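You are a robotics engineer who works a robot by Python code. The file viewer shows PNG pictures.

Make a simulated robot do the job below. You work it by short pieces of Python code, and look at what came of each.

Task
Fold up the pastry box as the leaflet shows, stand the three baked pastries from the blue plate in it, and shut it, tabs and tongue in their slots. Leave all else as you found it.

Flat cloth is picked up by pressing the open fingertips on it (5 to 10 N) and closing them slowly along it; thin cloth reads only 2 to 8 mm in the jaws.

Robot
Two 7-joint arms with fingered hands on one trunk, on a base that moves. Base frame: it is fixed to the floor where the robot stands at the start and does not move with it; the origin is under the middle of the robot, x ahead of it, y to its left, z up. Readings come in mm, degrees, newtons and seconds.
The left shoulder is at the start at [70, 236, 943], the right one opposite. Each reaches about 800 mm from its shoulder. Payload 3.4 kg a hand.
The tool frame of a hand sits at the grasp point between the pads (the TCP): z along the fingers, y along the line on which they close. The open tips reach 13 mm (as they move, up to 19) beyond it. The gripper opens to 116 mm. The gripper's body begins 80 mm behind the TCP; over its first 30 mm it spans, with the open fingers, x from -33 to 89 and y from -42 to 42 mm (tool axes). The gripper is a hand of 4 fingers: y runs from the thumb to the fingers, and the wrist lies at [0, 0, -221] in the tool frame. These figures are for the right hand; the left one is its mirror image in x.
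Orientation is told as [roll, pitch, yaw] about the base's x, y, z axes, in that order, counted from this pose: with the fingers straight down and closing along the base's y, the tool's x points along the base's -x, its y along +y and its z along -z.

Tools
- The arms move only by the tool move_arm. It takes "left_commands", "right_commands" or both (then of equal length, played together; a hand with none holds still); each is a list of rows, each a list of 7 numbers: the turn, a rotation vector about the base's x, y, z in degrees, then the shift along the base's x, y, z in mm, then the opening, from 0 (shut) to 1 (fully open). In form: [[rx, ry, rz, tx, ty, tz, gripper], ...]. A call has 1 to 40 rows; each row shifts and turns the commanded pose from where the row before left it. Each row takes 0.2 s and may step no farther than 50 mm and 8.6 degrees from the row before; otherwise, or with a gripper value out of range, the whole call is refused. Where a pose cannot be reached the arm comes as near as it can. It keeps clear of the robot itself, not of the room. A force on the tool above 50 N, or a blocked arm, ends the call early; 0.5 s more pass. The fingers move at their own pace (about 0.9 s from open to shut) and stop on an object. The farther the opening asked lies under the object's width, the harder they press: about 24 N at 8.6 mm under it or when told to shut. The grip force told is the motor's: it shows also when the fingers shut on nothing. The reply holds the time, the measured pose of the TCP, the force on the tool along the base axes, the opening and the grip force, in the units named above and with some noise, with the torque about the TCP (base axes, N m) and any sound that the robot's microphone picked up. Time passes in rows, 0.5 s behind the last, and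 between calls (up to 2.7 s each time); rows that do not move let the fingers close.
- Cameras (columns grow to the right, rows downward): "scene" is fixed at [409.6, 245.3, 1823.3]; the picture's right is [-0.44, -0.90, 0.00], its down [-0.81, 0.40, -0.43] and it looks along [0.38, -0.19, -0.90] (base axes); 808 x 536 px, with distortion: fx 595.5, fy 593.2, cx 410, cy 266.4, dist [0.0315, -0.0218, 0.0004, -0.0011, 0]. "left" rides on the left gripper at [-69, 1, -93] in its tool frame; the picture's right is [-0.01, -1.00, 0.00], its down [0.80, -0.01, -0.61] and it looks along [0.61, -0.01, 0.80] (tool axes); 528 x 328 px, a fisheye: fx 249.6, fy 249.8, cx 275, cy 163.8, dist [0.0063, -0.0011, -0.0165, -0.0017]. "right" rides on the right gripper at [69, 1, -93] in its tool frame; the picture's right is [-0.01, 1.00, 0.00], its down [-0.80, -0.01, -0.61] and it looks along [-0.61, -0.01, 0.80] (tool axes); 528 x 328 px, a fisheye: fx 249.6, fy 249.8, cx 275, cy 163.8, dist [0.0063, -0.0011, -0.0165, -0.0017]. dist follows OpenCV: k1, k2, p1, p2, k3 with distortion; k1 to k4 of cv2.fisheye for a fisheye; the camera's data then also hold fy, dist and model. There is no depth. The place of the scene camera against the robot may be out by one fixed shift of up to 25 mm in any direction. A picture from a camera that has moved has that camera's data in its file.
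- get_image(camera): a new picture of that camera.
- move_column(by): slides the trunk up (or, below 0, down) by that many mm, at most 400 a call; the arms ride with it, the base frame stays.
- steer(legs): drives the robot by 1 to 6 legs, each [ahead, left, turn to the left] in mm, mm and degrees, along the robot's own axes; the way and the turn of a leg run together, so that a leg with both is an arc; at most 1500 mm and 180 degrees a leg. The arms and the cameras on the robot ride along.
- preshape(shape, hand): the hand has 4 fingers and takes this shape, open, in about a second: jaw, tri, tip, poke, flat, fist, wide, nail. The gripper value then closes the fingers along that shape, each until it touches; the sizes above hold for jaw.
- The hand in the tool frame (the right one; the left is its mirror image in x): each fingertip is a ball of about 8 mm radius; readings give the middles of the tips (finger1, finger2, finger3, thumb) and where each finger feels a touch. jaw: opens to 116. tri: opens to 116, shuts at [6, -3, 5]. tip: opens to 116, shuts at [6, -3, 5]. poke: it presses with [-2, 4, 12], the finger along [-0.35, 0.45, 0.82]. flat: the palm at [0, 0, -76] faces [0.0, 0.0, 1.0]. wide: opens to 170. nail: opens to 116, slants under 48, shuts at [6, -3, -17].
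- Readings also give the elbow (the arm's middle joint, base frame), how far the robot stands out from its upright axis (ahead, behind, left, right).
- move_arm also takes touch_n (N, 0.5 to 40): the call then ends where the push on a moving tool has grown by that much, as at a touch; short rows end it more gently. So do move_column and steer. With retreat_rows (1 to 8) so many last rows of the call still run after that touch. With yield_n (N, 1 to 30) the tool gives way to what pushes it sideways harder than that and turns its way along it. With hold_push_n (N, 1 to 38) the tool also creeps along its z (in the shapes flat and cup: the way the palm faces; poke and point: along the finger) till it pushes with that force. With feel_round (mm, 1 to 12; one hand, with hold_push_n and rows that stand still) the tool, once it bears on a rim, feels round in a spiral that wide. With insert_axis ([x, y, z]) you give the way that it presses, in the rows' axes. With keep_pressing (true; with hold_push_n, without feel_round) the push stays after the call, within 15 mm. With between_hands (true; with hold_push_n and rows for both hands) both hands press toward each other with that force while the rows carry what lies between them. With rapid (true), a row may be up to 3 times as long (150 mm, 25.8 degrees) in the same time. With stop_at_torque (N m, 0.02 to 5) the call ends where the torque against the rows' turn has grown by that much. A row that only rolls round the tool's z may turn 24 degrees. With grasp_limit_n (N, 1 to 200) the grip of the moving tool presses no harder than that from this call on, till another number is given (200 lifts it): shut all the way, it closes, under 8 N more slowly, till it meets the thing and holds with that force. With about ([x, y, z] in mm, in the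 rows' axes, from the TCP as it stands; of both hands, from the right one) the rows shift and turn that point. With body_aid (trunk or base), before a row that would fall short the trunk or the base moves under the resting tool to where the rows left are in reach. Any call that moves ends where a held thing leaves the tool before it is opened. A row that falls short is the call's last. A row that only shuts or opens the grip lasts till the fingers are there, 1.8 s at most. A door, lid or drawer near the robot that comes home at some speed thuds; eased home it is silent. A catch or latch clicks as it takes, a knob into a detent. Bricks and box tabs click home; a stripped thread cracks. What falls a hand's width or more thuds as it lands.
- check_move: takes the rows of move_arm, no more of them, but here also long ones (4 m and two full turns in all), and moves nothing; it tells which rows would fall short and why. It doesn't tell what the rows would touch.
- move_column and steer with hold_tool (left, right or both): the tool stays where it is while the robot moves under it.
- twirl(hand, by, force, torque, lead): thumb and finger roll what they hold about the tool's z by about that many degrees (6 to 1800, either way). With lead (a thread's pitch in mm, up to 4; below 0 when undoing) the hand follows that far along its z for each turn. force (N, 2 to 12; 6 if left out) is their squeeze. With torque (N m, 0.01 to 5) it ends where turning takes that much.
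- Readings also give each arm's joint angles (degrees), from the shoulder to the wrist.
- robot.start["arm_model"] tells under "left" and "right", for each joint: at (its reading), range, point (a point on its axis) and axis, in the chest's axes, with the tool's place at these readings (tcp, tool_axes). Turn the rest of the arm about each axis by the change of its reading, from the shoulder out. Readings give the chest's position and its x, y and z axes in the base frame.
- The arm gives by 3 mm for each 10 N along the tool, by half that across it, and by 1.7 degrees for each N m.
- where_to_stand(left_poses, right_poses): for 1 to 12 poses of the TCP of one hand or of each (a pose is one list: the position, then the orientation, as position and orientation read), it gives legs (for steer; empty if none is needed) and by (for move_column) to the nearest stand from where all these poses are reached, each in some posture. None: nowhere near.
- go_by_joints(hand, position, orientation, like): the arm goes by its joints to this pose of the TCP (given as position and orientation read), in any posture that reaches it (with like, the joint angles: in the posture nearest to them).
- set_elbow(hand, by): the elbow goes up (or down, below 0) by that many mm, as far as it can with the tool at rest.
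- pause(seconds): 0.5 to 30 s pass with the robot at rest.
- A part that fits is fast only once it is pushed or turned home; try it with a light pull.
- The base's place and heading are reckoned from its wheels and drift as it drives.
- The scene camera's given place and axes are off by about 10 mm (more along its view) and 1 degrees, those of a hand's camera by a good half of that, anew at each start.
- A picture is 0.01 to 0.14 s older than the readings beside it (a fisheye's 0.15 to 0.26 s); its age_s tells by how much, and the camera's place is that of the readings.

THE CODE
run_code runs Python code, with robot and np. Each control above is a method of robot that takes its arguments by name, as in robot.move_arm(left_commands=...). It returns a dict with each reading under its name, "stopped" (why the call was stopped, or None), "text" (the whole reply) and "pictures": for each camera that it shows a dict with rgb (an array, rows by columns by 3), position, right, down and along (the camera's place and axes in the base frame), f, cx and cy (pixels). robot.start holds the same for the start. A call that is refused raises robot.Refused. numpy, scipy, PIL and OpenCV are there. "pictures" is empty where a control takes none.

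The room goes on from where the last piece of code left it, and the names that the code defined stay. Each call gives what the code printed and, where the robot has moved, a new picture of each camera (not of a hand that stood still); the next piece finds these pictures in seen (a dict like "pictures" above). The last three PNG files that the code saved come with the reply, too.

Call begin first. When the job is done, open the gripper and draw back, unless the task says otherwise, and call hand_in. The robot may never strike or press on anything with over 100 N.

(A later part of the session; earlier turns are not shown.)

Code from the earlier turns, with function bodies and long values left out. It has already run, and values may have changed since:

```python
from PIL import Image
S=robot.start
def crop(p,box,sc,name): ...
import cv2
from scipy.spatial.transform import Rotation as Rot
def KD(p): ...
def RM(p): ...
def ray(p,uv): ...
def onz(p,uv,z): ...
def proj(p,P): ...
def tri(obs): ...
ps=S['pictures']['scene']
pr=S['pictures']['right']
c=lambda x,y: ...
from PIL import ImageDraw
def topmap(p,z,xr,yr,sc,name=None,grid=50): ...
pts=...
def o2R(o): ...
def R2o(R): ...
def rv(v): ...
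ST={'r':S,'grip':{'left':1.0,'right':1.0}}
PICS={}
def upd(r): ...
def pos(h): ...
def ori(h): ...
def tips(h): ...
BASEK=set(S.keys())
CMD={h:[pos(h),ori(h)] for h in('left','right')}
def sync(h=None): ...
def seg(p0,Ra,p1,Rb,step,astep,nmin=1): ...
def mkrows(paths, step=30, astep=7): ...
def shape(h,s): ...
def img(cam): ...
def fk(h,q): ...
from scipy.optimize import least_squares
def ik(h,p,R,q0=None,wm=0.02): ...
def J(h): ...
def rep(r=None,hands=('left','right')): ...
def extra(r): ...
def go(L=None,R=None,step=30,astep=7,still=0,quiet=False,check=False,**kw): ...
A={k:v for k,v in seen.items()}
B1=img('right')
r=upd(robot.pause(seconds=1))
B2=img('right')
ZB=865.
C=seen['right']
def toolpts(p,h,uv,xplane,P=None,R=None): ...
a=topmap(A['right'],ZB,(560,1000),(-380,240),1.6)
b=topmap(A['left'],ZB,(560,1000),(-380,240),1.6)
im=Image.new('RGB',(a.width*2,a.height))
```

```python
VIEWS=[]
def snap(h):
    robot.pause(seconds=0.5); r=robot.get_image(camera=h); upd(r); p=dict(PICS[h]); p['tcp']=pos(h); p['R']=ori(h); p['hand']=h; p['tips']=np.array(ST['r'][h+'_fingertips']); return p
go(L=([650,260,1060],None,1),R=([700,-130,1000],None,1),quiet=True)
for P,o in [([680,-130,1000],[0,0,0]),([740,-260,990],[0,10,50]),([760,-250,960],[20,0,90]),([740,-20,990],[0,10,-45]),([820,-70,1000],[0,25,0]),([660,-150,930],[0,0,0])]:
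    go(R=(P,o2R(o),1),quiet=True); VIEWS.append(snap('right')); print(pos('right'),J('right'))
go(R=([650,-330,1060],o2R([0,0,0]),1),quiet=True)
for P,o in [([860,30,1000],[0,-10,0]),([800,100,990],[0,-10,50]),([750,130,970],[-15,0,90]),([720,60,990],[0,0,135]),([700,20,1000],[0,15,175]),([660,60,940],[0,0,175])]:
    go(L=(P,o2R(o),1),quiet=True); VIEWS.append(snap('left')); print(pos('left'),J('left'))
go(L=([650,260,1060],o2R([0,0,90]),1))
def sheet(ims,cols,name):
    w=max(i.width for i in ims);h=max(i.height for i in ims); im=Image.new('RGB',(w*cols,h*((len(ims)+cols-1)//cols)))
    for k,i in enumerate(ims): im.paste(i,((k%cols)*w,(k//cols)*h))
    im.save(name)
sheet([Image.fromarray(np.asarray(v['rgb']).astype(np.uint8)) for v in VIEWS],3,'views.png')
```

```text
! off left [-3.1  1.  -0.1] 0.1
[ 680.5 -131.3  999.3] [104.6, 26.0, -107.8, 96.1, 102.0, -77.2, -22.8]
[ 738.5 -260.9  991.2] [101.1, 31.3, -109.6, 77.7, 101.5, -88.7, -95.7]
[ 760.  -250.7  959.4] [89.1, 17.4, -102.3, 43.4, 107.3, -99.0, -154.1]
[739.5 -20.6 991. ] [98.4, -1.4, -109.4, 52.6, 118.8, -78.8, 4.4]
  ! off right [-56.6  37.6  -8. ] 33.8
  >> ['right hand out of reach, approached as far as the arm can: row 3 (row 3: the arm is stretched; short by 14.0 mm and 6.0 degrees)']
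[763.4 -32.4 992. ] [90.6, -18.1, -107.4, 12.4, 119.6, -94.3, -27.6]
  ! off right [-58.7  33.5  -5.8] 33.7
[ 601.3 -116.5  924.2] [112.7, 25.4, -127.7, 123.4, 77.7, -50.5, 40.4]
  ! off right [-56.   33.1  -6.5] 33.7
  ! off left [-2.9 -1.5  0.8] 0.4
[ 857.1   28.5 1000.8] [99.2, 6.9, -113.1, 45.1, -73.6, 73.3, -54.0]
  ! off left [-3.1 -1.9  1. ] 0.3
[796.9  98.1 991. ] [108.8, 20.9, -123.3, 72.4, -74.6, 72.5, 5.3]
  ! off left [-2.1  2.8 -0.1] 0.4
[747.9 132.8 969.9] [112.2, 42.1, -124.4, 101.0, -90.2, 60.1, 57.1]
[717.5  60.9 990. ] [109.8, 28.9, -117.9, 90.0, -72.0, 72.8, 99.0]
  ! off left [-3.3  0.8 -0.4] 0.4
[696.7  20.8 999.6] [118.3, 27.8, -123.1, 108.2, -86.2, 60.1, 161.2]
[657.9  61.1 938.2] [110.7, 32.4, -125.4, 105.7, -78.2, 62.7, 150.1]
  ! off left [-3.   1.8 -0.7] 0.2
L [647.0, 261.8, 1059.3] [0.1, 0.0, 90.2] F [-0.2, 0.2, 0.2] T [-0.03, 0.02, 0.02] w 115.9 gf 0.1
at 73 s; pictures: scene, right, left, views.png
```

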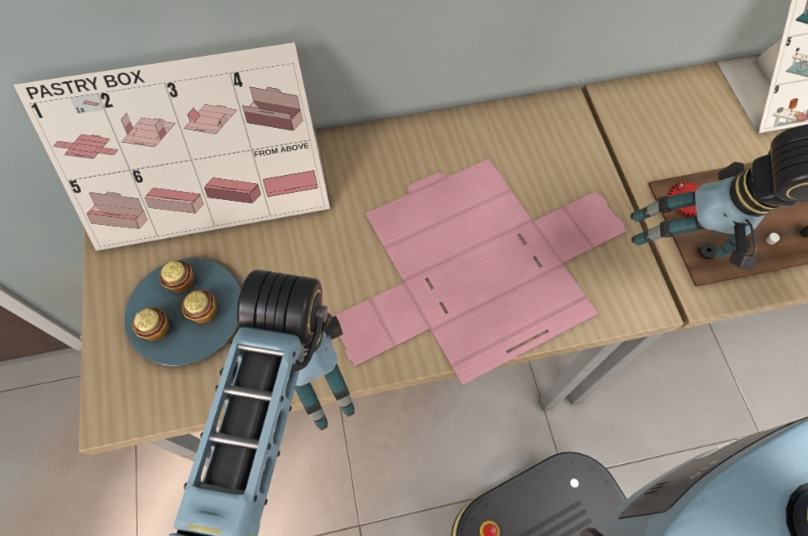

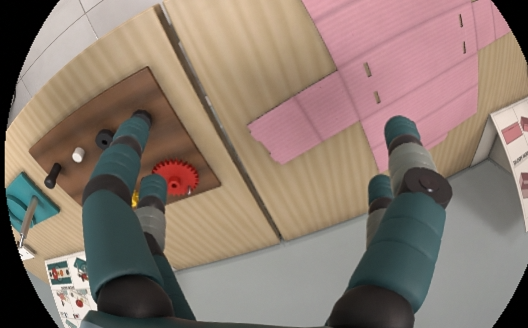

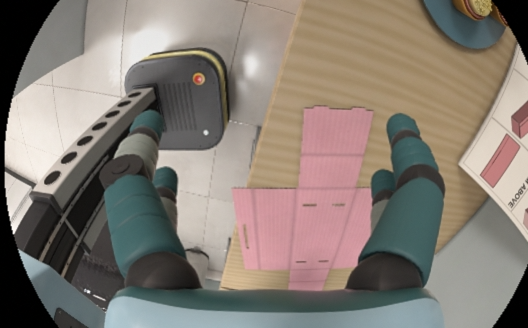

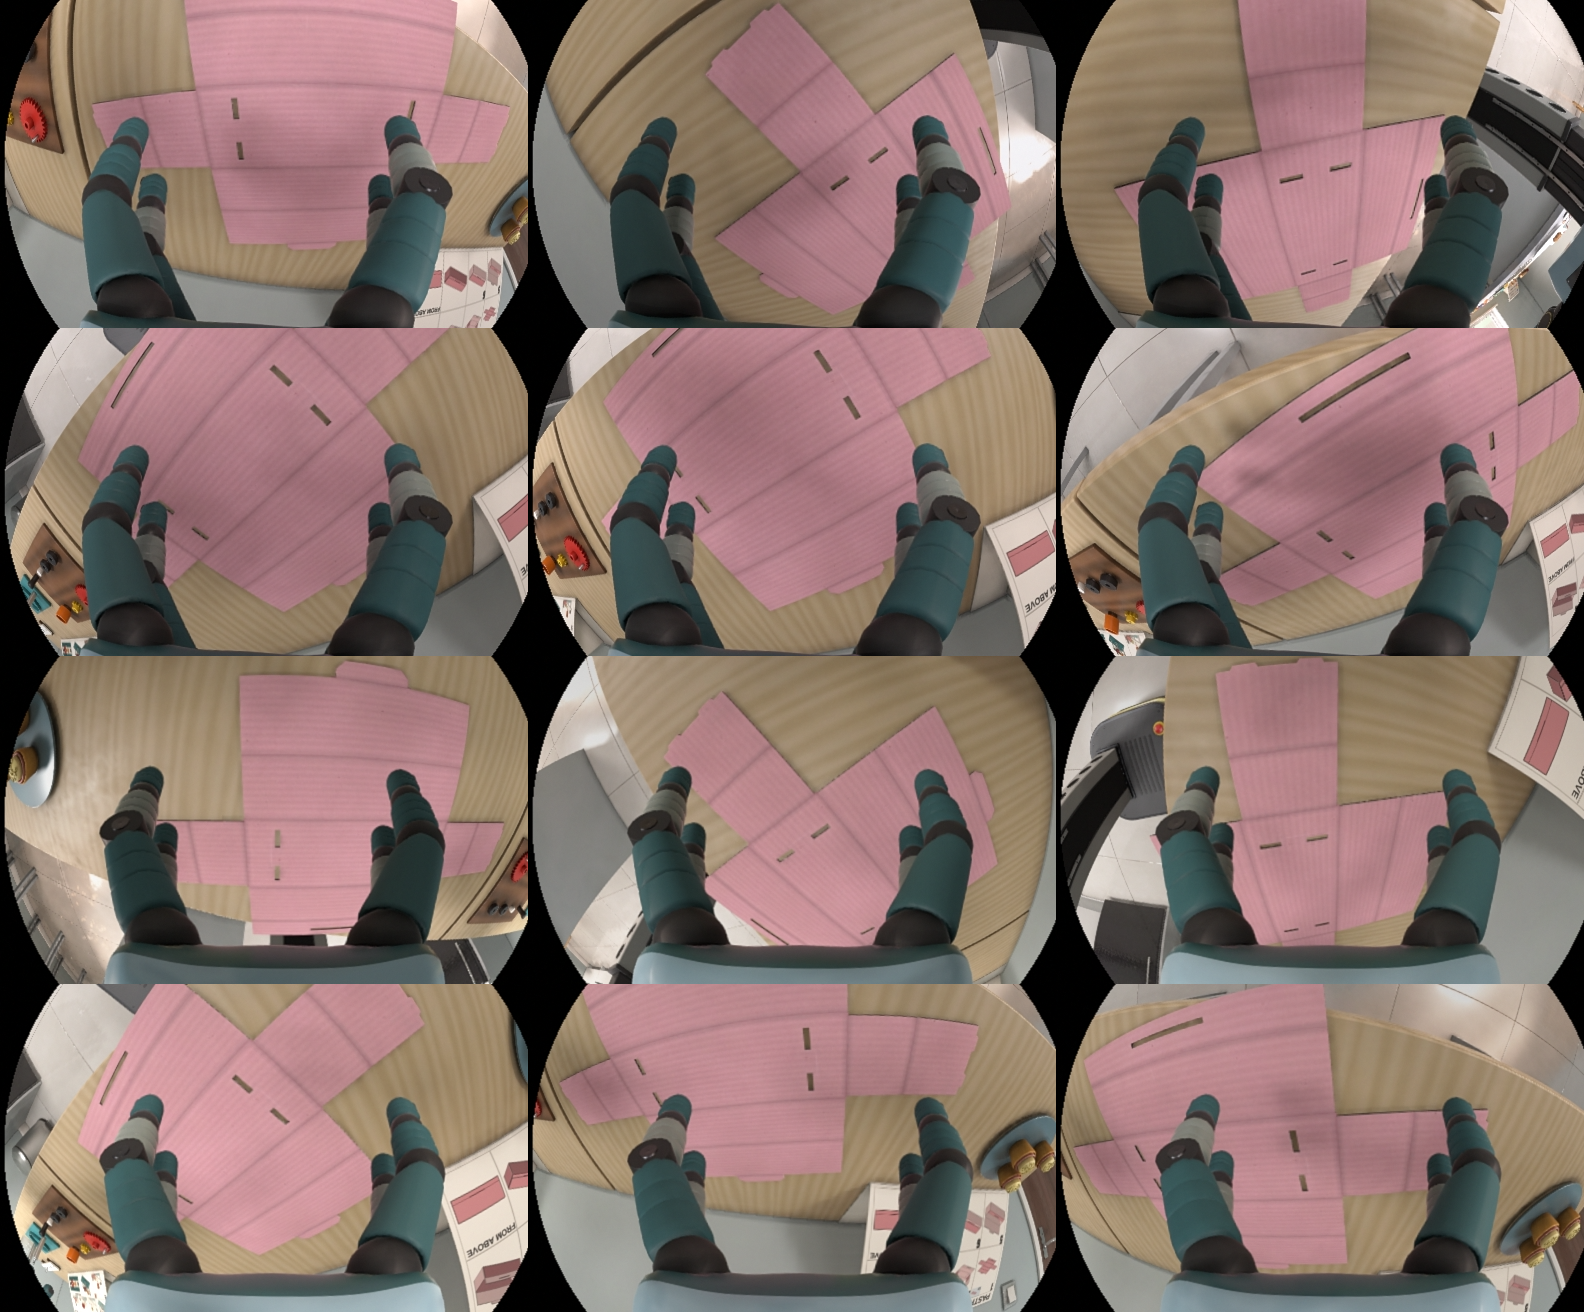

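```python
class Short(Exception): pass
def go(L=None,R=None,step=30,astep=7,still=0,quiet=False,check=False,nosync=False,pre=True,**kw):
    paths={}
    for h,v in (('left',L),('right',R)):
        if v is not None:
            paths[h]=v if isinstance(v,list) else [v]
            if not nosync:
                if np.linalg.norm(pos(h)-CMD[h][0])>1.2: CMD[h][0]=pos(h)
                if np.degrees(Rot.from_matrix(ori(h)@CMD[h][1].T).magnitude())>0.8: CMD[h][1]=ori(h)
    rows,poses=mkrows(paths,step,astep)
    for h in rows:
        for _ in range(still): rows[h].append([0]*6+[rows[h][-1][6]]); poses[h].append(poses[h][-1])
    n=len(next(iter(rows.values())))
    if check:
        r=robot.check_move(**{h+'_commands':rows[h][:40] for h in rows}); print(r['text']); return r
    for a in range(0,n,40):
        r=upd(robot.move_arm(**{h+'_commands':rows[h][a:a+40] for h in rows},**kw))
        ex=extra(r); short=any('out of reach' in e or 'short by' in e for e in ex)
        for h in rows:
            p,Rr,g=poses[h][min(a+40,n)-1]
            ST['grip'][h]=float(np.clip(g,0,1))
            if r.get('stopped') or short or 'hold_push_n' in kw or 'yield_n' in kw: sync(h)
            else:
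                CMD[h]=[p,Rr]
                e=np.linalg.norm(pos(h)-p); ea=np.degrees(Rot.from_matrix(ori(h)@Rr.T).magnitude())
                if e>3 or ea>2: print('  ! off',h,np.round(pos(h)-p,1),round(ea,1))
        ex=[e for e in ex if not e.startswith('stopped')]
        if ex: print('  >>',ex)
        if short: rep(r,list(rows)); raise Short()
        if r.get('stopped'):
            if 'touch_n' not in kw: rep(r,list(rows)); raise Short()
            break
    if not quiet: rep(r,list(rows))
    return r
sync()
from scipy import ndimage as ndi
def pinkm(p):
    a=np.asarray(p['rgb']).astype(float); s=a.sum(2)+30
    return (a[...,2]-a[...,1]*1.0+0.6*(a[...,0]-a[...,1]))/s*3,a
def bpts(p):
    m,a=pinkm(p); m=ndi.gaussian_filter(m,0.6)
    big=cv2.resize(m,None,fx=3,fy=3,interpolation=cv2.INTER_CUBIC)>0.14
    lab,n=ndi.label(big); sz=np.bincount(lab.ravel()); keep=(sz>9000); keep[0]=False; big=keep[lab]
    e=big&~ndi.binary_erosion(big,border_value=1); v,u=np.nonzero(e); uv=np.c_[(u+.5)/3-.5,(v+.5)/3-.5]
    fing=(a[...,1]>a[...,0]-3)|(a.sum(2)<40); fing=ndi.binary_opening(fing,iterations=1); fing=ndi.binary_dilation(fing,iterations=6)
    ok=~fing[np.clip(uv[:,1].round().astype(int),0,a.shape[0]-1),np.clip(uv[:,0].round().astype(int),0,a.shape[1]-1)]
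    return uv[ok][::8]
DN=['L','W','hf','lip','hb','lid','tw','tl','hw','fl','ww','sy','sx','sl','sw','lsx','lsl','lsw']
D0=dict(L=268,W=99,hf=73,lip=35,hb=74.3,lid=81,tw=83,tl=19,hw=66.5,fl=74.2,ww=95.5,sy=95.5,sx=26.2,sl=23,sw=7,lsx=21.5,lsl=82.5,lsw=5)
def segs(d):
    L,W=d['L']/2,d['W']/2; xf=-W-d['hf']-d['lip']; xb=W+d['hb']+d['lid']; ye=L+d['hw']+d['fl']; w=d['ww']/2; S_=[]
    def rect(x,y,a,b): 
        c=[(x-a/2,y-b/2),(x+a/2,y-b/2),(x+a/2,y+b/2),(x-a/2,y+b/2)]; return [(c[i],c[(i+1)%4]) for i in range(4)]
    for s in(1,-1):
        S_+=[((xf,s*L),(-w,s*L)),((w,s*L),(xb,s*L)),((-w,s*L),(-w,s*ye)),((w,s*L),(w,s*ye)),((xb,s*L),(xb,s*d['tw']/2)),((xb,s*d['tw']/2),(xb+10,s*d['tw']/2)),((-w,s*ye),(-38,s*ye)),((w,s*ye),(38,s*ye))]
        S_+=[((-14,s*ye),(14,s*ye))]
        for t in(1,-1): S_+=rect(t*d['sx'],s*d['sy'],d['sl'],d['sw'])+[((t*17,s*(ye+d.get('tab',4))),(t*35,s*(ye+d.get('tab',4))))]
    S_+=[((xf,L),(xf,-L)),((xb+d['tl'],30),(xb+d['tl'],-30))]+rect(-W-d['hf']-d['lsx'],0,d['lsw'],d['lsl'])
    return np.array(S_,float)
DN.append('tab');D0['tab']=4
def corr(p,c):
    # c: rotvec(deg, camera axes) + shift in camera axes
    q=dict(p); R=RM(p); R2=R@rv(c[:3]); q['position']=np.array(p['position'])+R@c[3:6]; q['right'],q['down'],q['along']=R2.T; return q
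ALL=VIEWS+[dict(A['right'],hand='right'),dict(A['left'],hand='left'),dict(B1,hand='right'),dict(B2,hand='right'),dict(C,hand='right'),dict(seen['left'],hand='left'),dict(seen['right'],hand='right'),dict(seen['scene'],hand='scene')]
BP=[bpts(p) for p in ALL]; print([len(b) for b in BP])
NP=[ray(dict(p,right=[1,0,0],down=[0,1,0],along=[0,0,1]),b) if len(b) else np.zeros((0,3)) for p,b in zip(ALL,BP)]
def resid(x,fs=1):
    cam={'right':x[0:6],'left':x[6:12],'scene':x[12:18]}; bx=x[18:22]; d=dict(zip(DN,x[22:])); Sg=segs(d); out=[]
    cs,sn=np.cos(np.radians(bx[2])),np.sin(np.radians(bx[2]))
    for p,n in zip(ALL,NP):
        if not len(n): continue
        q=corr(p,cam[p['hand']]); dd=n@RM(q).T; o=q['position']; t=(bx[3]-o[2])/np.minimum(dd[:,2],-.05); P=o[:2]+dd[:,:2]*t[:,None]-bx[:2]
        P=P@np.array([[cs,-sn],[sn,cs]]); a=Sg[:,0];v=Sg[:,1]-a
        tt=np.clip(((P[:,None]-a)*v).sum(2)/(v*v).sum(1),0,1); df=P[:,None]-a-tt[...,None]*v; ds=np.linalg.norm(df,axis=2); k=ds.argmin(1); i=np.arange(len(P))
        sg=np.sign(np.cross(v[k],df[i,k])+1e-9)
        out.append(sg*ds[i,k]/(t/p['f']/np.sqrt(np.abs(dd[:,2]))+0.7))
    pri=np.r_[x[0:3]/.6,x[3:6]/5,x[6:9]/.6,x[9:12]/5,x[12:15]/1.5,x[15:18]/20,(bx[3]-865)/.3,(x[22:]-np.array([D0[k] for k in DN]))/4]
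    return np.r_[np.concatenate(out),pri*2]
x=np.r_[np.zeros(18),738,-71,0.5,865,[D0[k] for k in DN]]; x[15:18]=RM(ps).T@np.array([-12,-5,0])
for fs in (4,1.5,.7):
    s=least_squares(resid,x,loss='cauchy',f_scale=fs,max_nfev=15,x_scale=1.); x=s.x; print(fs,np.median(abs(s.fun)))
np.set_printoptions(precision=2,suppress=True)
print(x[:22].round(2)); print(dict(zip(DN,x[22:].round(1))))
CAL={'right':x[0:6],'left':x[6:12],'scene':x[12:18]}; DIM=dict(zip(DN,x[22:])); BX=x[18:22].copy()
```

```text
[349, 383, 319, 308, 328, 461, 384, 368, 374, 416, 347, 469, 418, 210, 268, 362, 368, 225, 253, 384]
4 0.3687506002894151
1.5 0.33509745527328616
0.7 0.31661424992390735
[  0.01  -0.2   -0.42   5.32  -5.2   -0.08   0.56  -0.21  -0.4    1.04
  -0.04  -8.01  -0.09   0.36   0.92   5.29   8.45   0.31 735.39 -71.64
   0.55 858.02]
{'L': np.float64(265.1), 'W': np.float64(99.0), 'hf': np.float64(72.5), 'lip': np.float64(34.8), 'hb': np.float64(74.7), 'lid': np.float64(81.4), 'tw': np.float64(78.0), 'tl': np.float64(18.7), 'hw': np.float64(66.9), 'fl': np.float64(74.6), 'ww': np.float64(95.8), 'sy': np.float64(95.3), 'sx': np.float64(-224.5), 'sl': np.float64(-478.1), 'sw': np.float64(6.5), 'lsx': np.float64(21.2), 'lsl': np.float64(81.5), 'lsw': np.float64(5.3), 'tab': np.float64(3.4)}
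at 73 s; pictures: none, as the robot has not moved
```

```python
NPRI=19+len(DN)
def rres(x,fs):
    r=resid(x); a=r[:-NPRI]; return np.r_[np.sign(a)*fs*np.sqrt(np.log1p((a/fs)**2))*0.35,r[-NPRI:]/2]
x[22:]=[D0[k] for k in DN]; x[21]=865
for fs in (3,1.2,.7):
    s=least_squares(rres,x,args=(fs,),max_nfev=15); x=s.x; print(fs,np.median(abs(resid(x))))
print(x[:22].round(2)); print({k:float(v) for k,v in zip(DN,x[22:].round(1))})
CAL={'right':x[0:6],'left':x[6:12],'scene':x[12:18]}; DIM=dict(zip(DN,x[22:])); BX=x[18:22].copy()
r=resid(x);k=0
for p,n in zip(ALL,NP): print(p['hand'],round(float(np.median(abs(r[k:k+len(n)]))),2),end='; ');k+=len(n)
```

```text
3 0.4361846012888891
1.2 0.41413716838693115
0.7 0.3981554337613755
[  0.13  -0.21  -0.5    6.29  -0.82  -5.8    0.44  -0.29  -0.37   1.51
   2.93 -13.25  -0.12   0.3    0.89   6.41   5.67  -6.06 735.01 -71.33
   0.58 864.64]
{'L': 265.0, 'W': 99.0, 'hf': 72.8, 'lip': 34.8, 'hb': 74.6, 'lid': 81.3, 'tw': 80.3, 'tl': 18.9, 'hw': 66.8, 'fl': 74.5, 'ww': 96.1, 'sy': 95.1, 'sx': 25.8, 'sl': 23.3, 'sw': 6.6, 'lsx': 21.5, 'lsl': 82.5, 'lsw': 5.6, 'tab': 3.3}
right 0.25; right 0.25; right 0.68; right 0.51; right 0.77; right 0.28; left 0.35; left 0.25; left 0.5; left 0.53; left 0.67; left 0.33; right 0.26; left 0.35; right 0.73; right 0.61; right 1.21; left 0.25; right 0.69; scene 0.15;
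at 73 s; pictures: none, as the robot has not moved
```

```python
def press(h,n=3,rows=6,**kw):
    r=upd(robot.move_arm(**{h+'_commands':[[0]*6+[ST['grip'][h]]]*rows},hold_push_n=n,**kw)); sync(h); rep(r,[h]); e=extra(r)
    if e: print('  >>',e)
    return r
go(L=([640,130,930],o2R([0,0,90]),0.15),R=([640,-270,930],o2R([0,0,0]),0.15),quiet=True)
go(L=([735,170,930],None,None),R=([640,-270,930],None,None),quiet=True)
go(L=([830,170,900],None,None),R=([640,-270,900],None,None),quiet=True)
go(L=([830,170,878],None,None),R=([640,-270,878],None,None),step=8,quiet=True)
for h in('left','right'): press(h,3,12); print(tips(h)[:,2])
go(L=([830,170,895],None,None),R=([640,-270,895],None,None),quiet=True)
go(L=([735,30-40,895],None,None),R=([735,-250,895],None,None),quiet=True)
go(L=([735,-10,880],None,None),R=([735,-250,880],None,None),step=8,quiet=True)
for h in('left','right'): press(h,3,12); print(tips(h)[:,2])
V2=[snap('left'),snap('right')]
go(L=([735,-10,930],None,None),R=([735,-250,930],None,None),quiet=True)
```

```text
L [830.0, 169.4, 874.0] [-0.1, 0.1, 89.6] F [0.08, -0.12, 1.9] T [-0.03, 0.02, -0.02] w 18.2 gf 0.1
  >> ['left_touch: [[-17.8, 19.3, 13.9], [19.7, 17.5, 13.9], [18.9, -17.7, 13.8], -]']
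[869.14 869.2  868.56 870.2 ]
R [640.4, -270.0, 872.9] [-0.1, -0.3, -0.1] F [0.53, -0.35, 1.98] T [-0.08, 0.08, 0.04] w 18.5 gf 0.1
  >> ['left_touch: [[-17.7, 17.6, 13.7], [18.9, 17.9, 14.5], -, [-18.4, -18.4, 14.8]]', 'right_touch: [-, -, -, [21.4, -18.2, 14.5]]']
[868.47 867.76 867.73 868.33]
  ! off left [2.8 1.4 0.2] 0.1
L [737.0, -9.2, 877.5] [-0.1, -0.2, 89.6] F [-0.19, 0.32, 2.53] T [0.1, 0.11, -0.03] w 16.9 gf 0.0
  >> ['left_touch: [[-18.0, 17.8, 14.1], -, -, -]']
[872.04 872.21 873.76 873.79]
R [736.1, -248.8, 877.1] [-0.1, -0.2, -0.2] F [-0.26, -0.16, 2.3] T [0.0, 0.06, 0.03] w 16.6 gf 0.1
  >> ['left_touch: [-, [19.3, 18.4, 14.3], -, -]', 'right_touch: [-, -, -, [20.5, -17.7, 13.9]]']
[872.7  871.93 872.3  871.56]
at 97 s; pictures: scene, right, left
```

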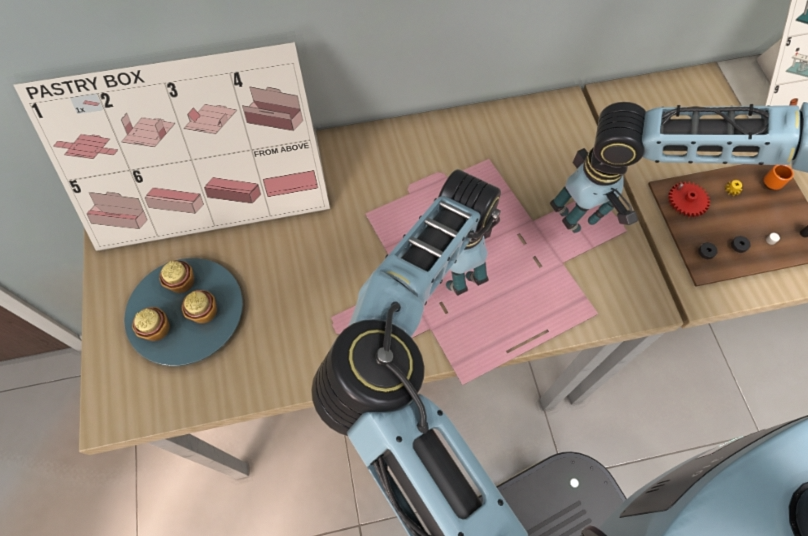

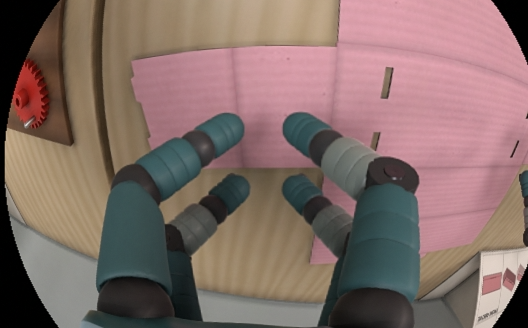

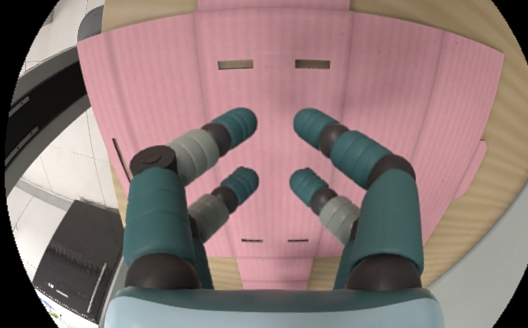

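```python
ZT=859.5; ZB=863.
ALL+=V2+[dict(seen['left'],hand='left'),dict(seen['right'],hand='right')]
BP=[bpts(p) for p in ALL]
NP=[ray(dict(p,right=[1,0,0],down=[0,1,0],along=[0,0,1]),b) if len(b) else np.zeros((0,3)) for p,b in zip(ALL,BP)]
def rres(x,fs):
    r=resid(x); a=r[:-NPRI]; pr_=r[-NPRI:]/2; pr_[18]=(x[21]-ZB)/.4
    return np.r_[np.sign(a)*fs*np.sqrt(np.log1p((a/fs)**2))*0.35,pr_]
for fs in (1.5,.7):
    s=least_squares(rres,x,args=(fs,),max_nfev=15); x=s.x; print(fs,np.median(abs(resid(x))))
print(x[:22].round(2)); print({k:float(v) for k,v in zip(DN,x[22:].round(1))})
CAL={'right':x[0:6],'left':x[6:12],'scene':x[12:18]}; DIM=dict(zip(DN,x[22:])); BX=x[18:22].copy()
def cam(name,p=None): return corr(seen[name] if p is None else p,CAL[name])
def overlay(p,lines=(),balls=(),box=None,sc=2,col=(0,0,255)):
    im=Image.fromarray(np.asarray(p['rgb']).astype(np.uint8)); box=box or (0,0,im.width,im.height); im=im.crop(box); im=im.resize((int(im.width*sc),int(im.height*sc)),Image.BICUBIC); d=ImageDraw.Draw(im)
    T=lambda uv:(uv+.5-np.array(box[:2]))*sc
    for a,b in lines:
        P=np.linspace(a,b,12); c=(P-p['position'])@RM(p)
        if (c[:,2]/np.linalg.norm(c,axis=1)>0.25).all(): d.line([tuple(u) for u in T(proj(p,P))],fill=col)
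    for c,r in balls:
        v=c-p['position']; v/=np.linalg.norm(v); e1=np.cross(v,[.3,.5,.81]);e1/=np.linalg.norm(e1);e2=np.cross(v,e1); t=np.linspace(0,2*np.pi,25)
        d.line([tuple(u) for u in T(proj(p,c+r*(np.outer(np.cos(t),e1)+np.outer(np.sin(t),e2))))],fill=(255,255,0))
    return im
def flatlines():
    Sg=segs(DIM); Rz=rv([0,0,BX[2]]); return [tuple(Rz@np.r_[q,0]+np.array([BX[0],BX[1],BX[3]]) for q in s_) for s_ in Sg]
sheet([overlay(cam(h),flatlines(),[(t,8) for t in tips(h)],box=(100,20,460,260),sc=2.6) for h in('left','right')],2,'o.png')
```

```text
1.5 0.447295045150921
0.7 0.4226119769312543
[  0.15  -0.32  -0.44   6.63  -2.03  -4.22   0.46  -0.24  -0.3    1.33
   1.71 -10.59  -0.18   0.4    0.93   4.4    5.28  -4.07 735.21 -71.32
   0.51 862.52]
{'L': 265.4, 'W': 99.0, 'hf': 72.7, 'lip': 34.9, 'hb': 74.5, 'lid': 81.2, 'tw': 79.6, 'tl': 18.8, 'hw': 66.7, 'fl': 74.4, 'ww': 96.3, 'sy': 95.2, 'sx': 25.9, 'sl': 23.1, 'sw': 6.6, 'lsx': 21.3, 'lsl': 82.4, 'lsw': 5.5, 'tab': 3.4}
at 97 s; pictures: o.png
```

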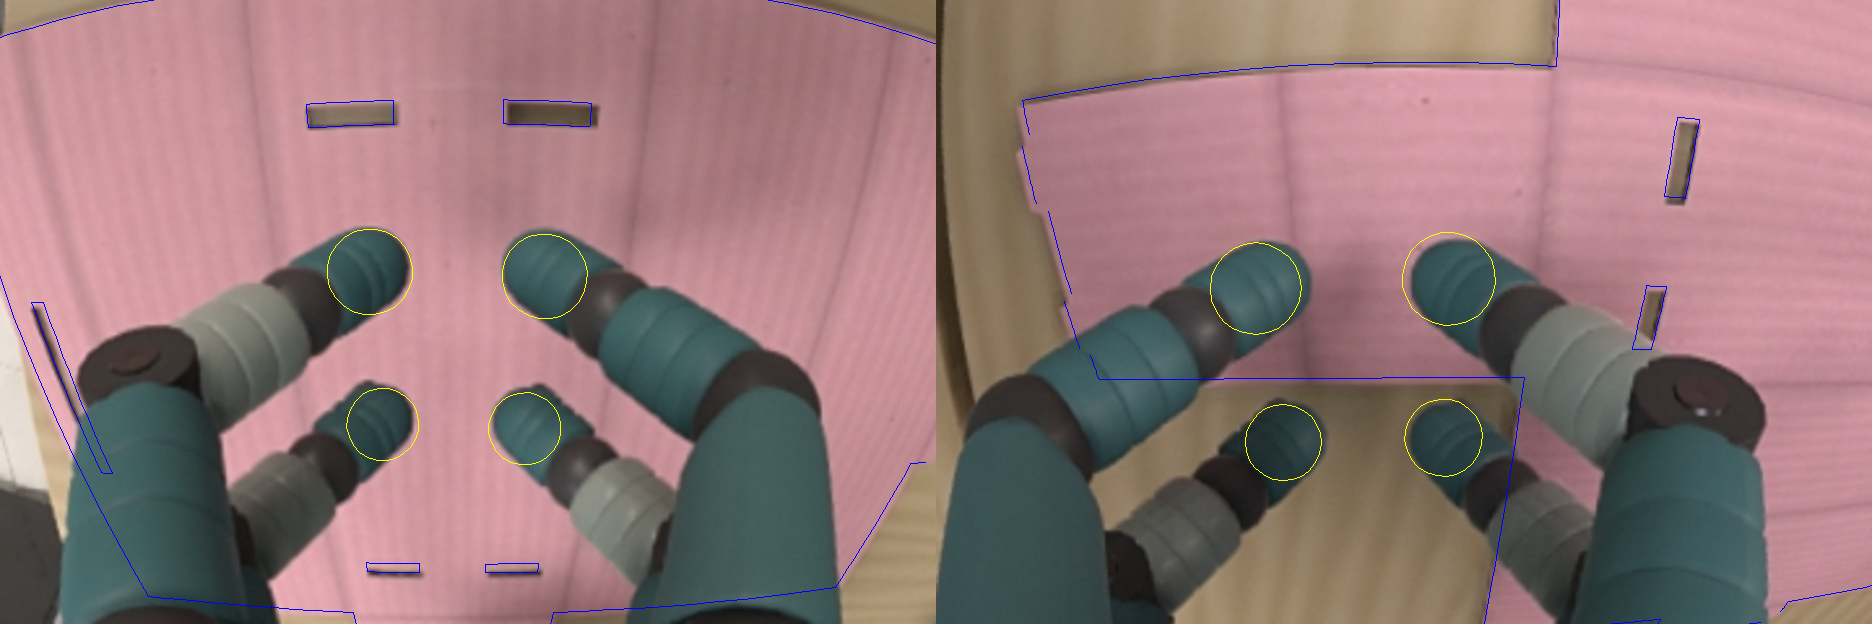

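```python
go(R=([640,-280,930],o2R([0,0,0]),None),quiet=True)
shape('right','nail')
go(R=(None,None,0.3),still=3,quiet=True)
def touchinfo(h):
    r=ST['last']; t=r.get(h+'_touch'); 
    return t
for roll in (0,12,24):
    R_=o2R([roll,0,0]); tp=np.array(ST['r']['right_fingertips'])@R_.T; k=tp[:,2].argmin()
    P=np.array([640,-280,ZT+9+6-tp[k,2]])
    go(R=(P+[0,0,12],R_,None),quiet=True); go(R=(P,R_,None),step=6,quiet=True)
    r=press('right',3,14); print(r.get('right_touch'),r['right_fingertips'],tips('right')[:,2]-ZT)
    if roll==12: N1=snap('right')
    go(R=(pos('right')+[0,0,15],None,None),quiet=True)
```

```text
right nail [[18.5, 64.5, 4.8], [-18.6, 63.6, 5.9], [-18.4, -64.4, 5.8], [19.5, -65.3, 5.0]] 115.4
R [641.7, -279.3, 852.5] [0.1, 0.0, -0.1] F [-0.15, -0.06, 1.66] T [-0.05, 0.04, 0.02] w 34.8 gf 0.1
  >> ['right_touch: [-, -, [-19.7, -24.2, -8.5], [17.5, -23.9, -7.2]]']
[None, None, [-19.7, -24.2, -8.5], [17.5, -23.9, -7.2]] [[19.2, 25.3, -17.5], [-19.5, 25.0, -16.3], [-18.9, -24.9, -17.3], [18.6, -25.2, -17.0]] [10.54  9.34 10.26  9.96]
R [641.0, -278.9, 856.7] [11.7, 0.1, 0.2] F [-0.11, -0.28, 1.73] T [-0.09, 0.03, -0.01] w 34.0 gf 0.2
  >> ['right_touch: [-, -, [-19.1, -25.0, -8.5], [18.0, -22.8, -8.2]]']
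[None, None, [-19.1, -25.0, -8.5], [18.0, -22.8, -8.2]] [[19.2, 25.3, -17.5], [-19.5, 25.0, -16.3], [-18.9, -24.9, -17.3], [18.6, -25.2, -17.0]] [19.5  18.2   9.06  8.77]
R [639.1, -275.7, 861.6] [24.5, 0.0, 0.3] F [0.18, -0.23, 0.64] T [-0.03, -0.01, -0.03] w 33.8 gf 0.1
  >> ['right_touch: [-, -, [-18.0, -25.3, -8.6], [18.9, -25.2, -8.4]]']
[None, None, [-18.0, -25.3, -8.6], [18.9, -25.2, -8.4]] [[19.2, 25.3, -17.5], [-19.5, 25.0, -16.3], [-19.5, -25.5, -17.0], [18.6, -25.2, -17.0]] [28.52 27.3   6.99  7.12]
at 119 s; pictures: scene, right
```

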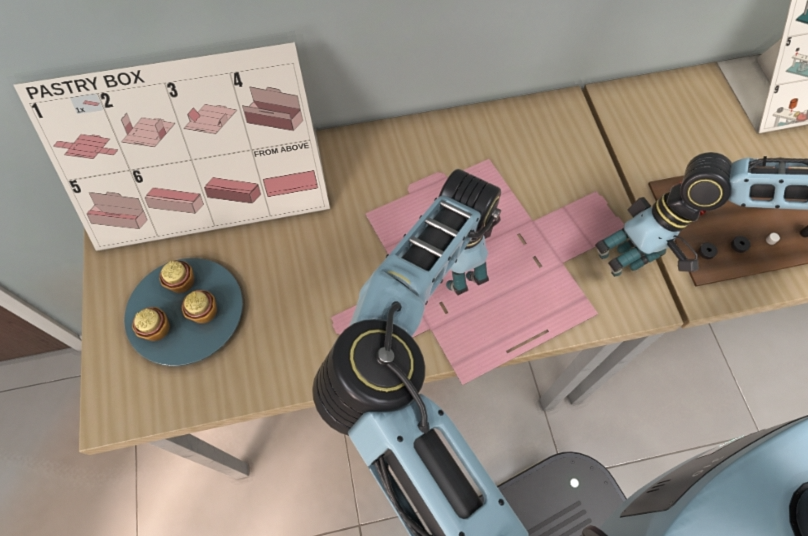

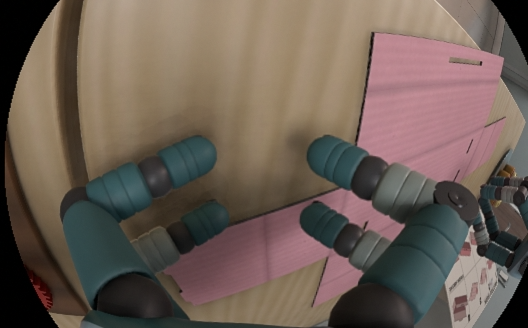

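```python
def BW(x,y,z=0):  # box frame (origin floor centre, top face) -> base
    return rv([0,0,BX[2]])@np.array([x,y,z],float)+np.array([BX[0],BX[1],BX[3]])
def at(target,R,local): return np.array(target,float)-R@np.array(local,float)
go(L=(BW(0,60,30),o2R([0,0,90]),0.3),quiet=True); go(L=(BW(0,60,17),None,None),step=6,quiet=True)
press('left',8,10,keep_pressing=True)
Rr=o2R([24,0,0.5]); loc=np.array([0,-25.2,-17.1])
ye=-(DIM['L']/2+DIM['hw']+DIM['fl']+DIM['tab'])
go(R=(pos('right')+[0,0,25],None,None),quiet=True)
go(R=(at(BW(0,ye-14,40),Rr,loc),Rr,None),quiet=True)
go(R=(at(BW(0,ye-14,9),Rr,loc),Rr,None),step=8,quiet=True)
r=press('right',2,10); print(tips('right')-BW(0,ye,-3.3))
N1=snap('right')
for i in range(4):
    r=go(R=(CMD['right'][0]+[0,3.5,0],None,None),step=1.5,still=3,nosync=True); print(tips('right')[2:]-BW(0,ye,-3.3))
    if np.linalg.norm(r['right_mean force'])>7: break
sheet([overlay(cam('right',p),flatlines(),sc=1.8) for p in (N1,snap('right'))],2,'o.png')
```

```text
L [732.7, -10.6, 876.6] [0.1, 0.0, 90.1] F [0.33, 0.87, 7.07] T [0.1, 0.22, 0.02] w 35.1 gf 0.0
  >> ['left_still pressing with: 8', 'left_touch: [[-18.7, 27.1, 13.7], [18.0, 27.7, 13.4], -, -]']
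  ! off right [-1.8 -1.  -2.5] 0.4
  >> ['left_still pressing with: 8', 'left_touch: [[-19.8, 26.9, 14.4], [18.0, 27.6, 14.0], -, [-17.7, -26.8, 14.3]]']
  >> ['left_still pressing with: 8', 'left_touch: [[-19.6, 27.7, 13.9], [18.2, 26.4, 14.6], -, [-20.6, -26.9, 14.0]]']
  >> ['left_still pressing with: 8', 'left_touch: [[-18.9, 26.6, 14.0], -, -, [-20.0, -29.1, 13.3]]']
R [739.9, -330.5, 862.6] [24.0, -0.2, 0.3] F [-0.16, -0.12, 0.7] T [-0.06, 0.04, 0.0] w 34.3 gf 0.0
  >> ['left_still pressing with: 8', 'left_touch: [[-19.0, 28.9, 14.3], [17.7, 28.8, 14.7], [16.1, -28.4, 14.0], [-21.1, -29.3, 14.2]]', 'right_touch: [-, -, [-16.7, -24.3, -7.6], [20.4, -24.4, -7.7]]']
[[-17.17  33.89  29.59]
 [ 21.53  34.31  28.51]
 [ 21.85 -12.11   8.61]
 [-16.95 -12.47   8.84]]
  >> ['left_still pressing with: 8', 'left_touch: [[-21.8, 25.8, 12.8], [16.0, 28.0, 13.6], [15.7, -28.4, 13.9], -]', 'right_touch: [-, -, -, [19.5, -23.7, -8.5]]']
R [739.2, -325.4, 863.7] [23.9, -0.2, 0.1] F [-0.07, -0.99, 2.63] T [-0.05, 0.06, 0.0] w 35.4 gf 0.1
[[ 21.04  -7.07   9.76]
 [-17.76  -7.3    9.99]]
  >> ['left_still pressing with: 8', 'left_touch: [[-19.0, 28.0, 13.4], -, -, [-18.4, -27.6, 13.7]]', 'right_touch: [-, -, [-18.9, -22.1, -10.3], [19.6, -23.7, -9.2]]']
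R [739.8, -325.4, 862.6] [23.9, -0.2, 0.1] F [-0.14, -4.33, 2.68] T [-0.08, 0.05, 0.04] w 35.5 gf 0.1
[[ 21.64  -7.07   8.66]
 [-17.16  -7.3    8.89]]
  >> ['left_still pressing with: 8', 'left_touch: [[-18.6, 27.9, 13.8], -, -, [-16.0, -27.6, 14.0]]', 'right_touch: [-, -, [-18.0, -22.6, -9.1], [18.8, -23.1, -8.2]]']
R [739.5, -322.4, 863.2] [23.8, -0.2, 0.2] F [-0.41, -6.78, 4.4] T [-0.13, 0.03, 0.06] w 34.1 gf 0.1
[[ 21.39  -4.02   9.31]
 [-17.41  -4.32   9.54]]
at 137 s; pictures: scene, right, left, o.png
```

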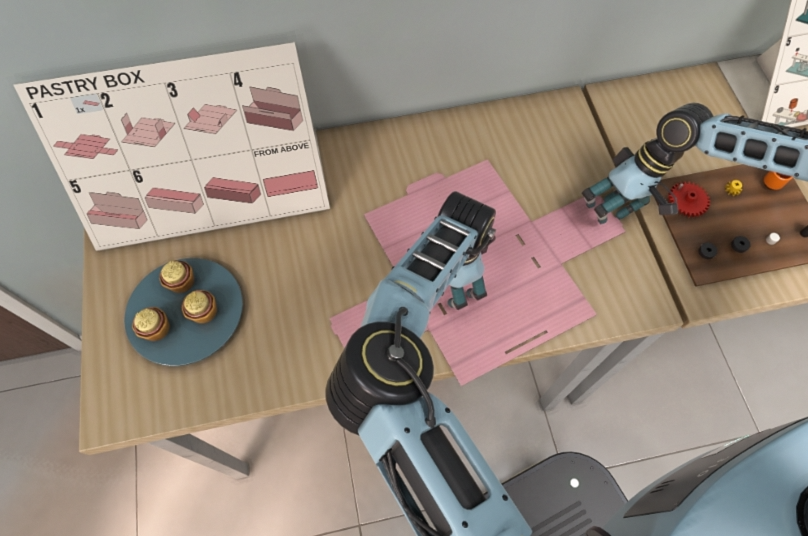

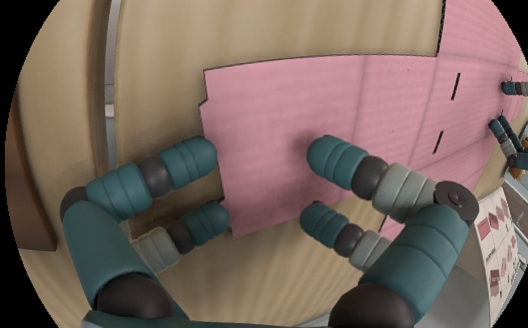

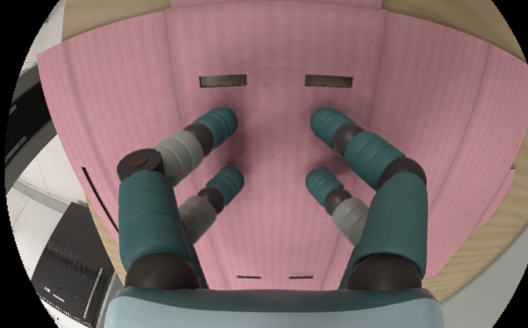

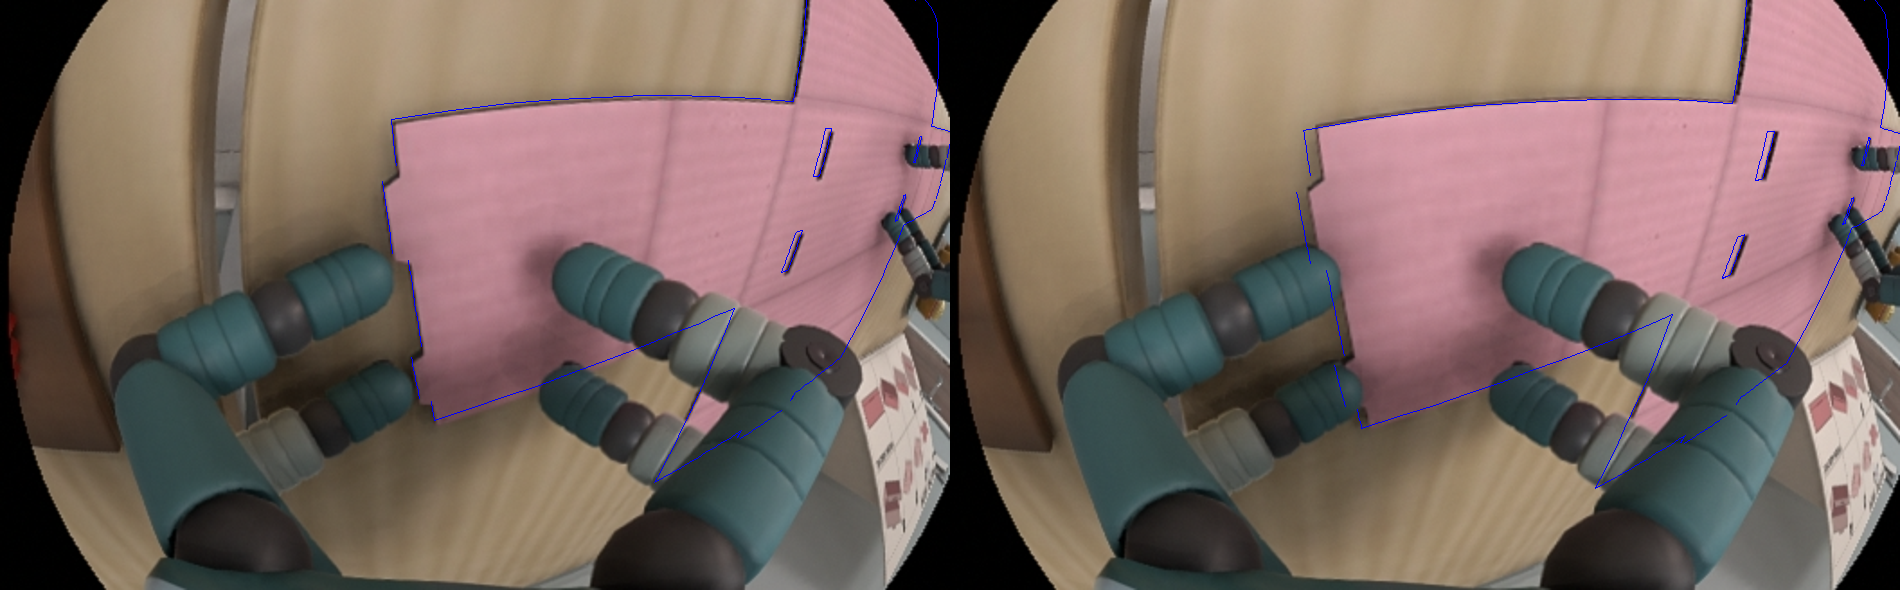

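```python
def extra(r):
    return [l for l in r['text'].split('\n') if l.split(':')[0] not in BASEK and 'joints allow' not in l and 'mean force' not in l and '_touch' not in l and 'still pressing' not in l]
def tch(h,r=None):
    r=r or ST['last']; t=r.get(h+'_touch')
    return None if t is None else [None if q is None else np.round(np.array(q)-np.array(f),0).tolist() for q,f in zip(t,r[h+'_fingertips'])]
def upd(r):
    ST['r']={**ST['r'],**r}
    if 'left_position' in r: ST['last']=r
    for k,p in (r.get('pictures') or {}).items(): PICS[k]=p
    return r
for i in range(4):
    r=go(R=(CMD['right'][0]+[0,0.2,3],None,None),step=1.,still=3,nosync=True); print(tips('right')[2:]-BW(0,ye,-3.3),tch('right'))
sheet([overlay(cam('right',p),flatlines(),sc=1.8) for p in (snap('right'),)],1,'o.png')
```

```text
R [739.3, -322.4, 865.0] [23.9, -0.2, 0.1] F [0.55, -5.73, -0.01] T [0.01, -0.01, 0.02] w 31.4 gf 1.3
[[ 21.04  -2.75  11.54]
 [-17.66  -4.3   11.29]] [None, None, [1.0, 1.0, 9.0], [2.0, 2.0, 9.0]]
R [740.1, -320.4, 867.8] [23.9, -0.2, 0.1] F [-0.34, -3.51, -0.1] T [-0.01, -0.03, 0.01] w 33.2 gf 0.6
[[ 20.84  -1.61  14.06]
 [-16.86  -2.3   14.09]] [None, None, [0.0, 1.0, 9.0], [3.0, 1.0, 9.0]]
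R [739.1, -320.6, 871.1] [23.9, -0.2, 0.1] F [0.3, -3.98, 0.06] T [-0.03, 0.01, 0.04] w 33.2 gf 0.3
[[ 19.84  -1.81  17.36]
 [-17.86  -2.5   17.39]] [None, None, [0.0, 1.0, 9.0], [3.0, 2.0, 8.0]]
R [740.1, -320.7, 874.9] [24.0, -0.1, 0.2] F [-0.06, -1.34, -0.06] T [0.0, 0.0, 0.01] w 32.4 gf 0.2
[[ 20.9   -1.89  21.08]
 [-16.8   -2.64  21.17]] [None, None, [2.0, 2.0, 9.0], [2.0, 2.0, 9.0]]
at 145 s; pictures: scene, right, o.png
```

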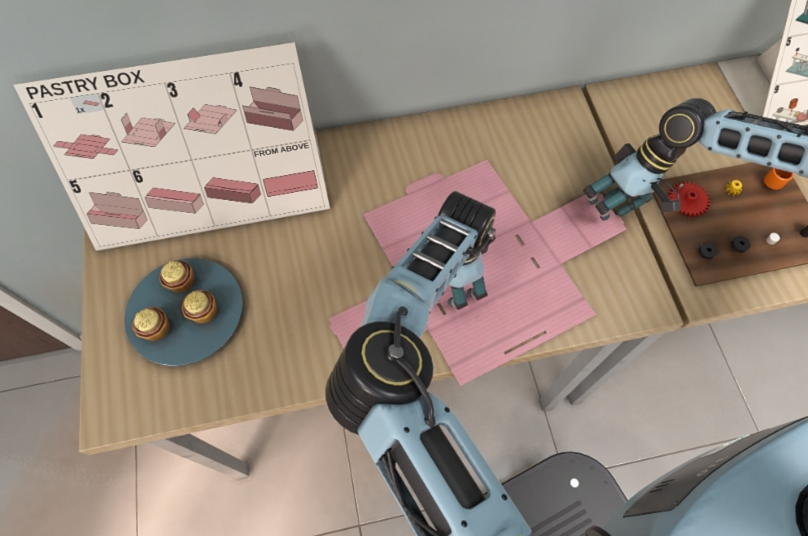

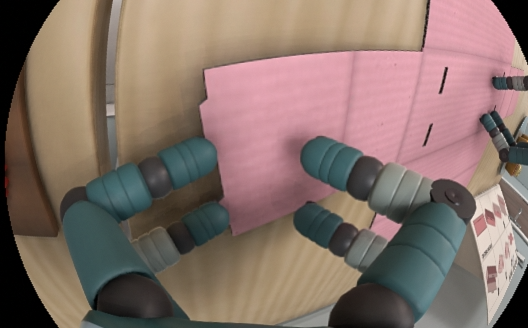

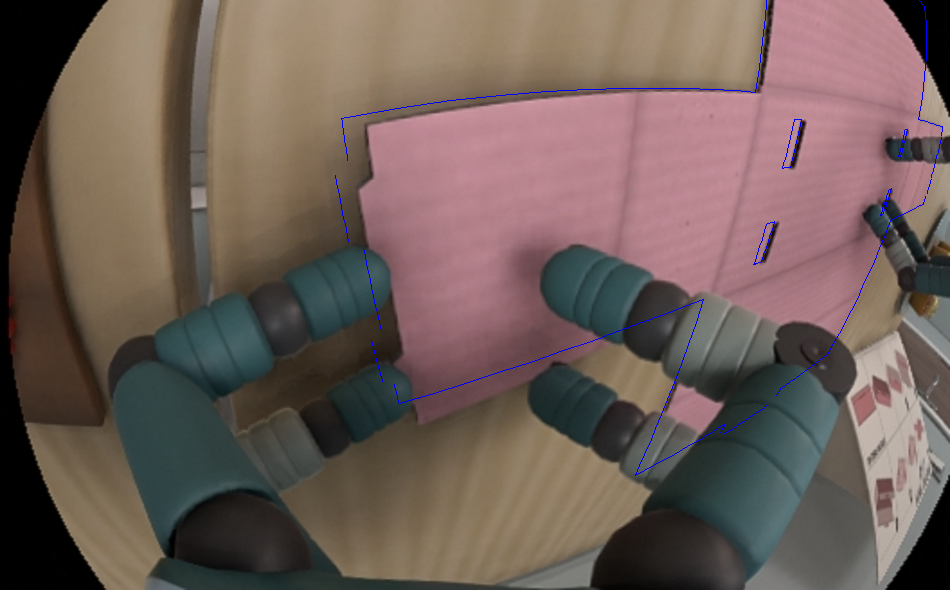

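```python
nail=np.array([0,-23.5,-8.3])
N0=CMD['right'][0]+Rr@nail; O=BW(4,-DIM['L']/2+4.5,-1.5)
d=N0-O; r0=np.hypot(d[1],d[2]); a0=np.degrees(np.arctan2(d[2],-d[1])); print(r0,a0)
def arcp(a,r): return np.array([N0[0],O[1]-r*np.cos(np.radians(a)),O[2]+r*np.sin(np.radians(a))])
ims=[]
for a1,a2 in ((a0,15),(15,28),(28,42)):
    r=go(R=[(at(arcp(a,r0-0.6-0.085*(a-a0)),Rr,nail),Rr,None) for a in np.linspace(a1,a2,9)[1:]],step=5,still=3,nosync=True); print(tch('right'))
    ims.append(overlay(cam('right',snap('right')),sc=1.2))
    if not r.get('right_touch'): break
sheet(ims,3,'o.png')
```

```text
145.03992110351578 4.5896373855068875
R [740.7, -315.2, 900.6] [24.0, -0.3, 0.2] F [-0.39, -3.59, 0.55] T [-0.02, 0.02, 0.03] w 32.8 gf 0.8
[None, None, [1.0, 1.0, 9.0], [2.0, 2.0, 9.0]]
R [739.6, -301.9, 930.5] [23.9, -0.3, 0.2] F [0.09, -4.41, 1.39] T [-0.07, -0.01, 0.13] w 32.5 gf 0.5
[None, None, [2.0, 1.0, 9.0], [1.0, 2.0, 9.0]]
R [739.7, -279.3, 957.0] [24.0, -0.3, 0.2] F [0.34, 0.23, 0.0] T [0.02, 0.0, 0.03] w 33.3 gf 0.1
None
at 154 s; pictures: scene, right, o.png
```

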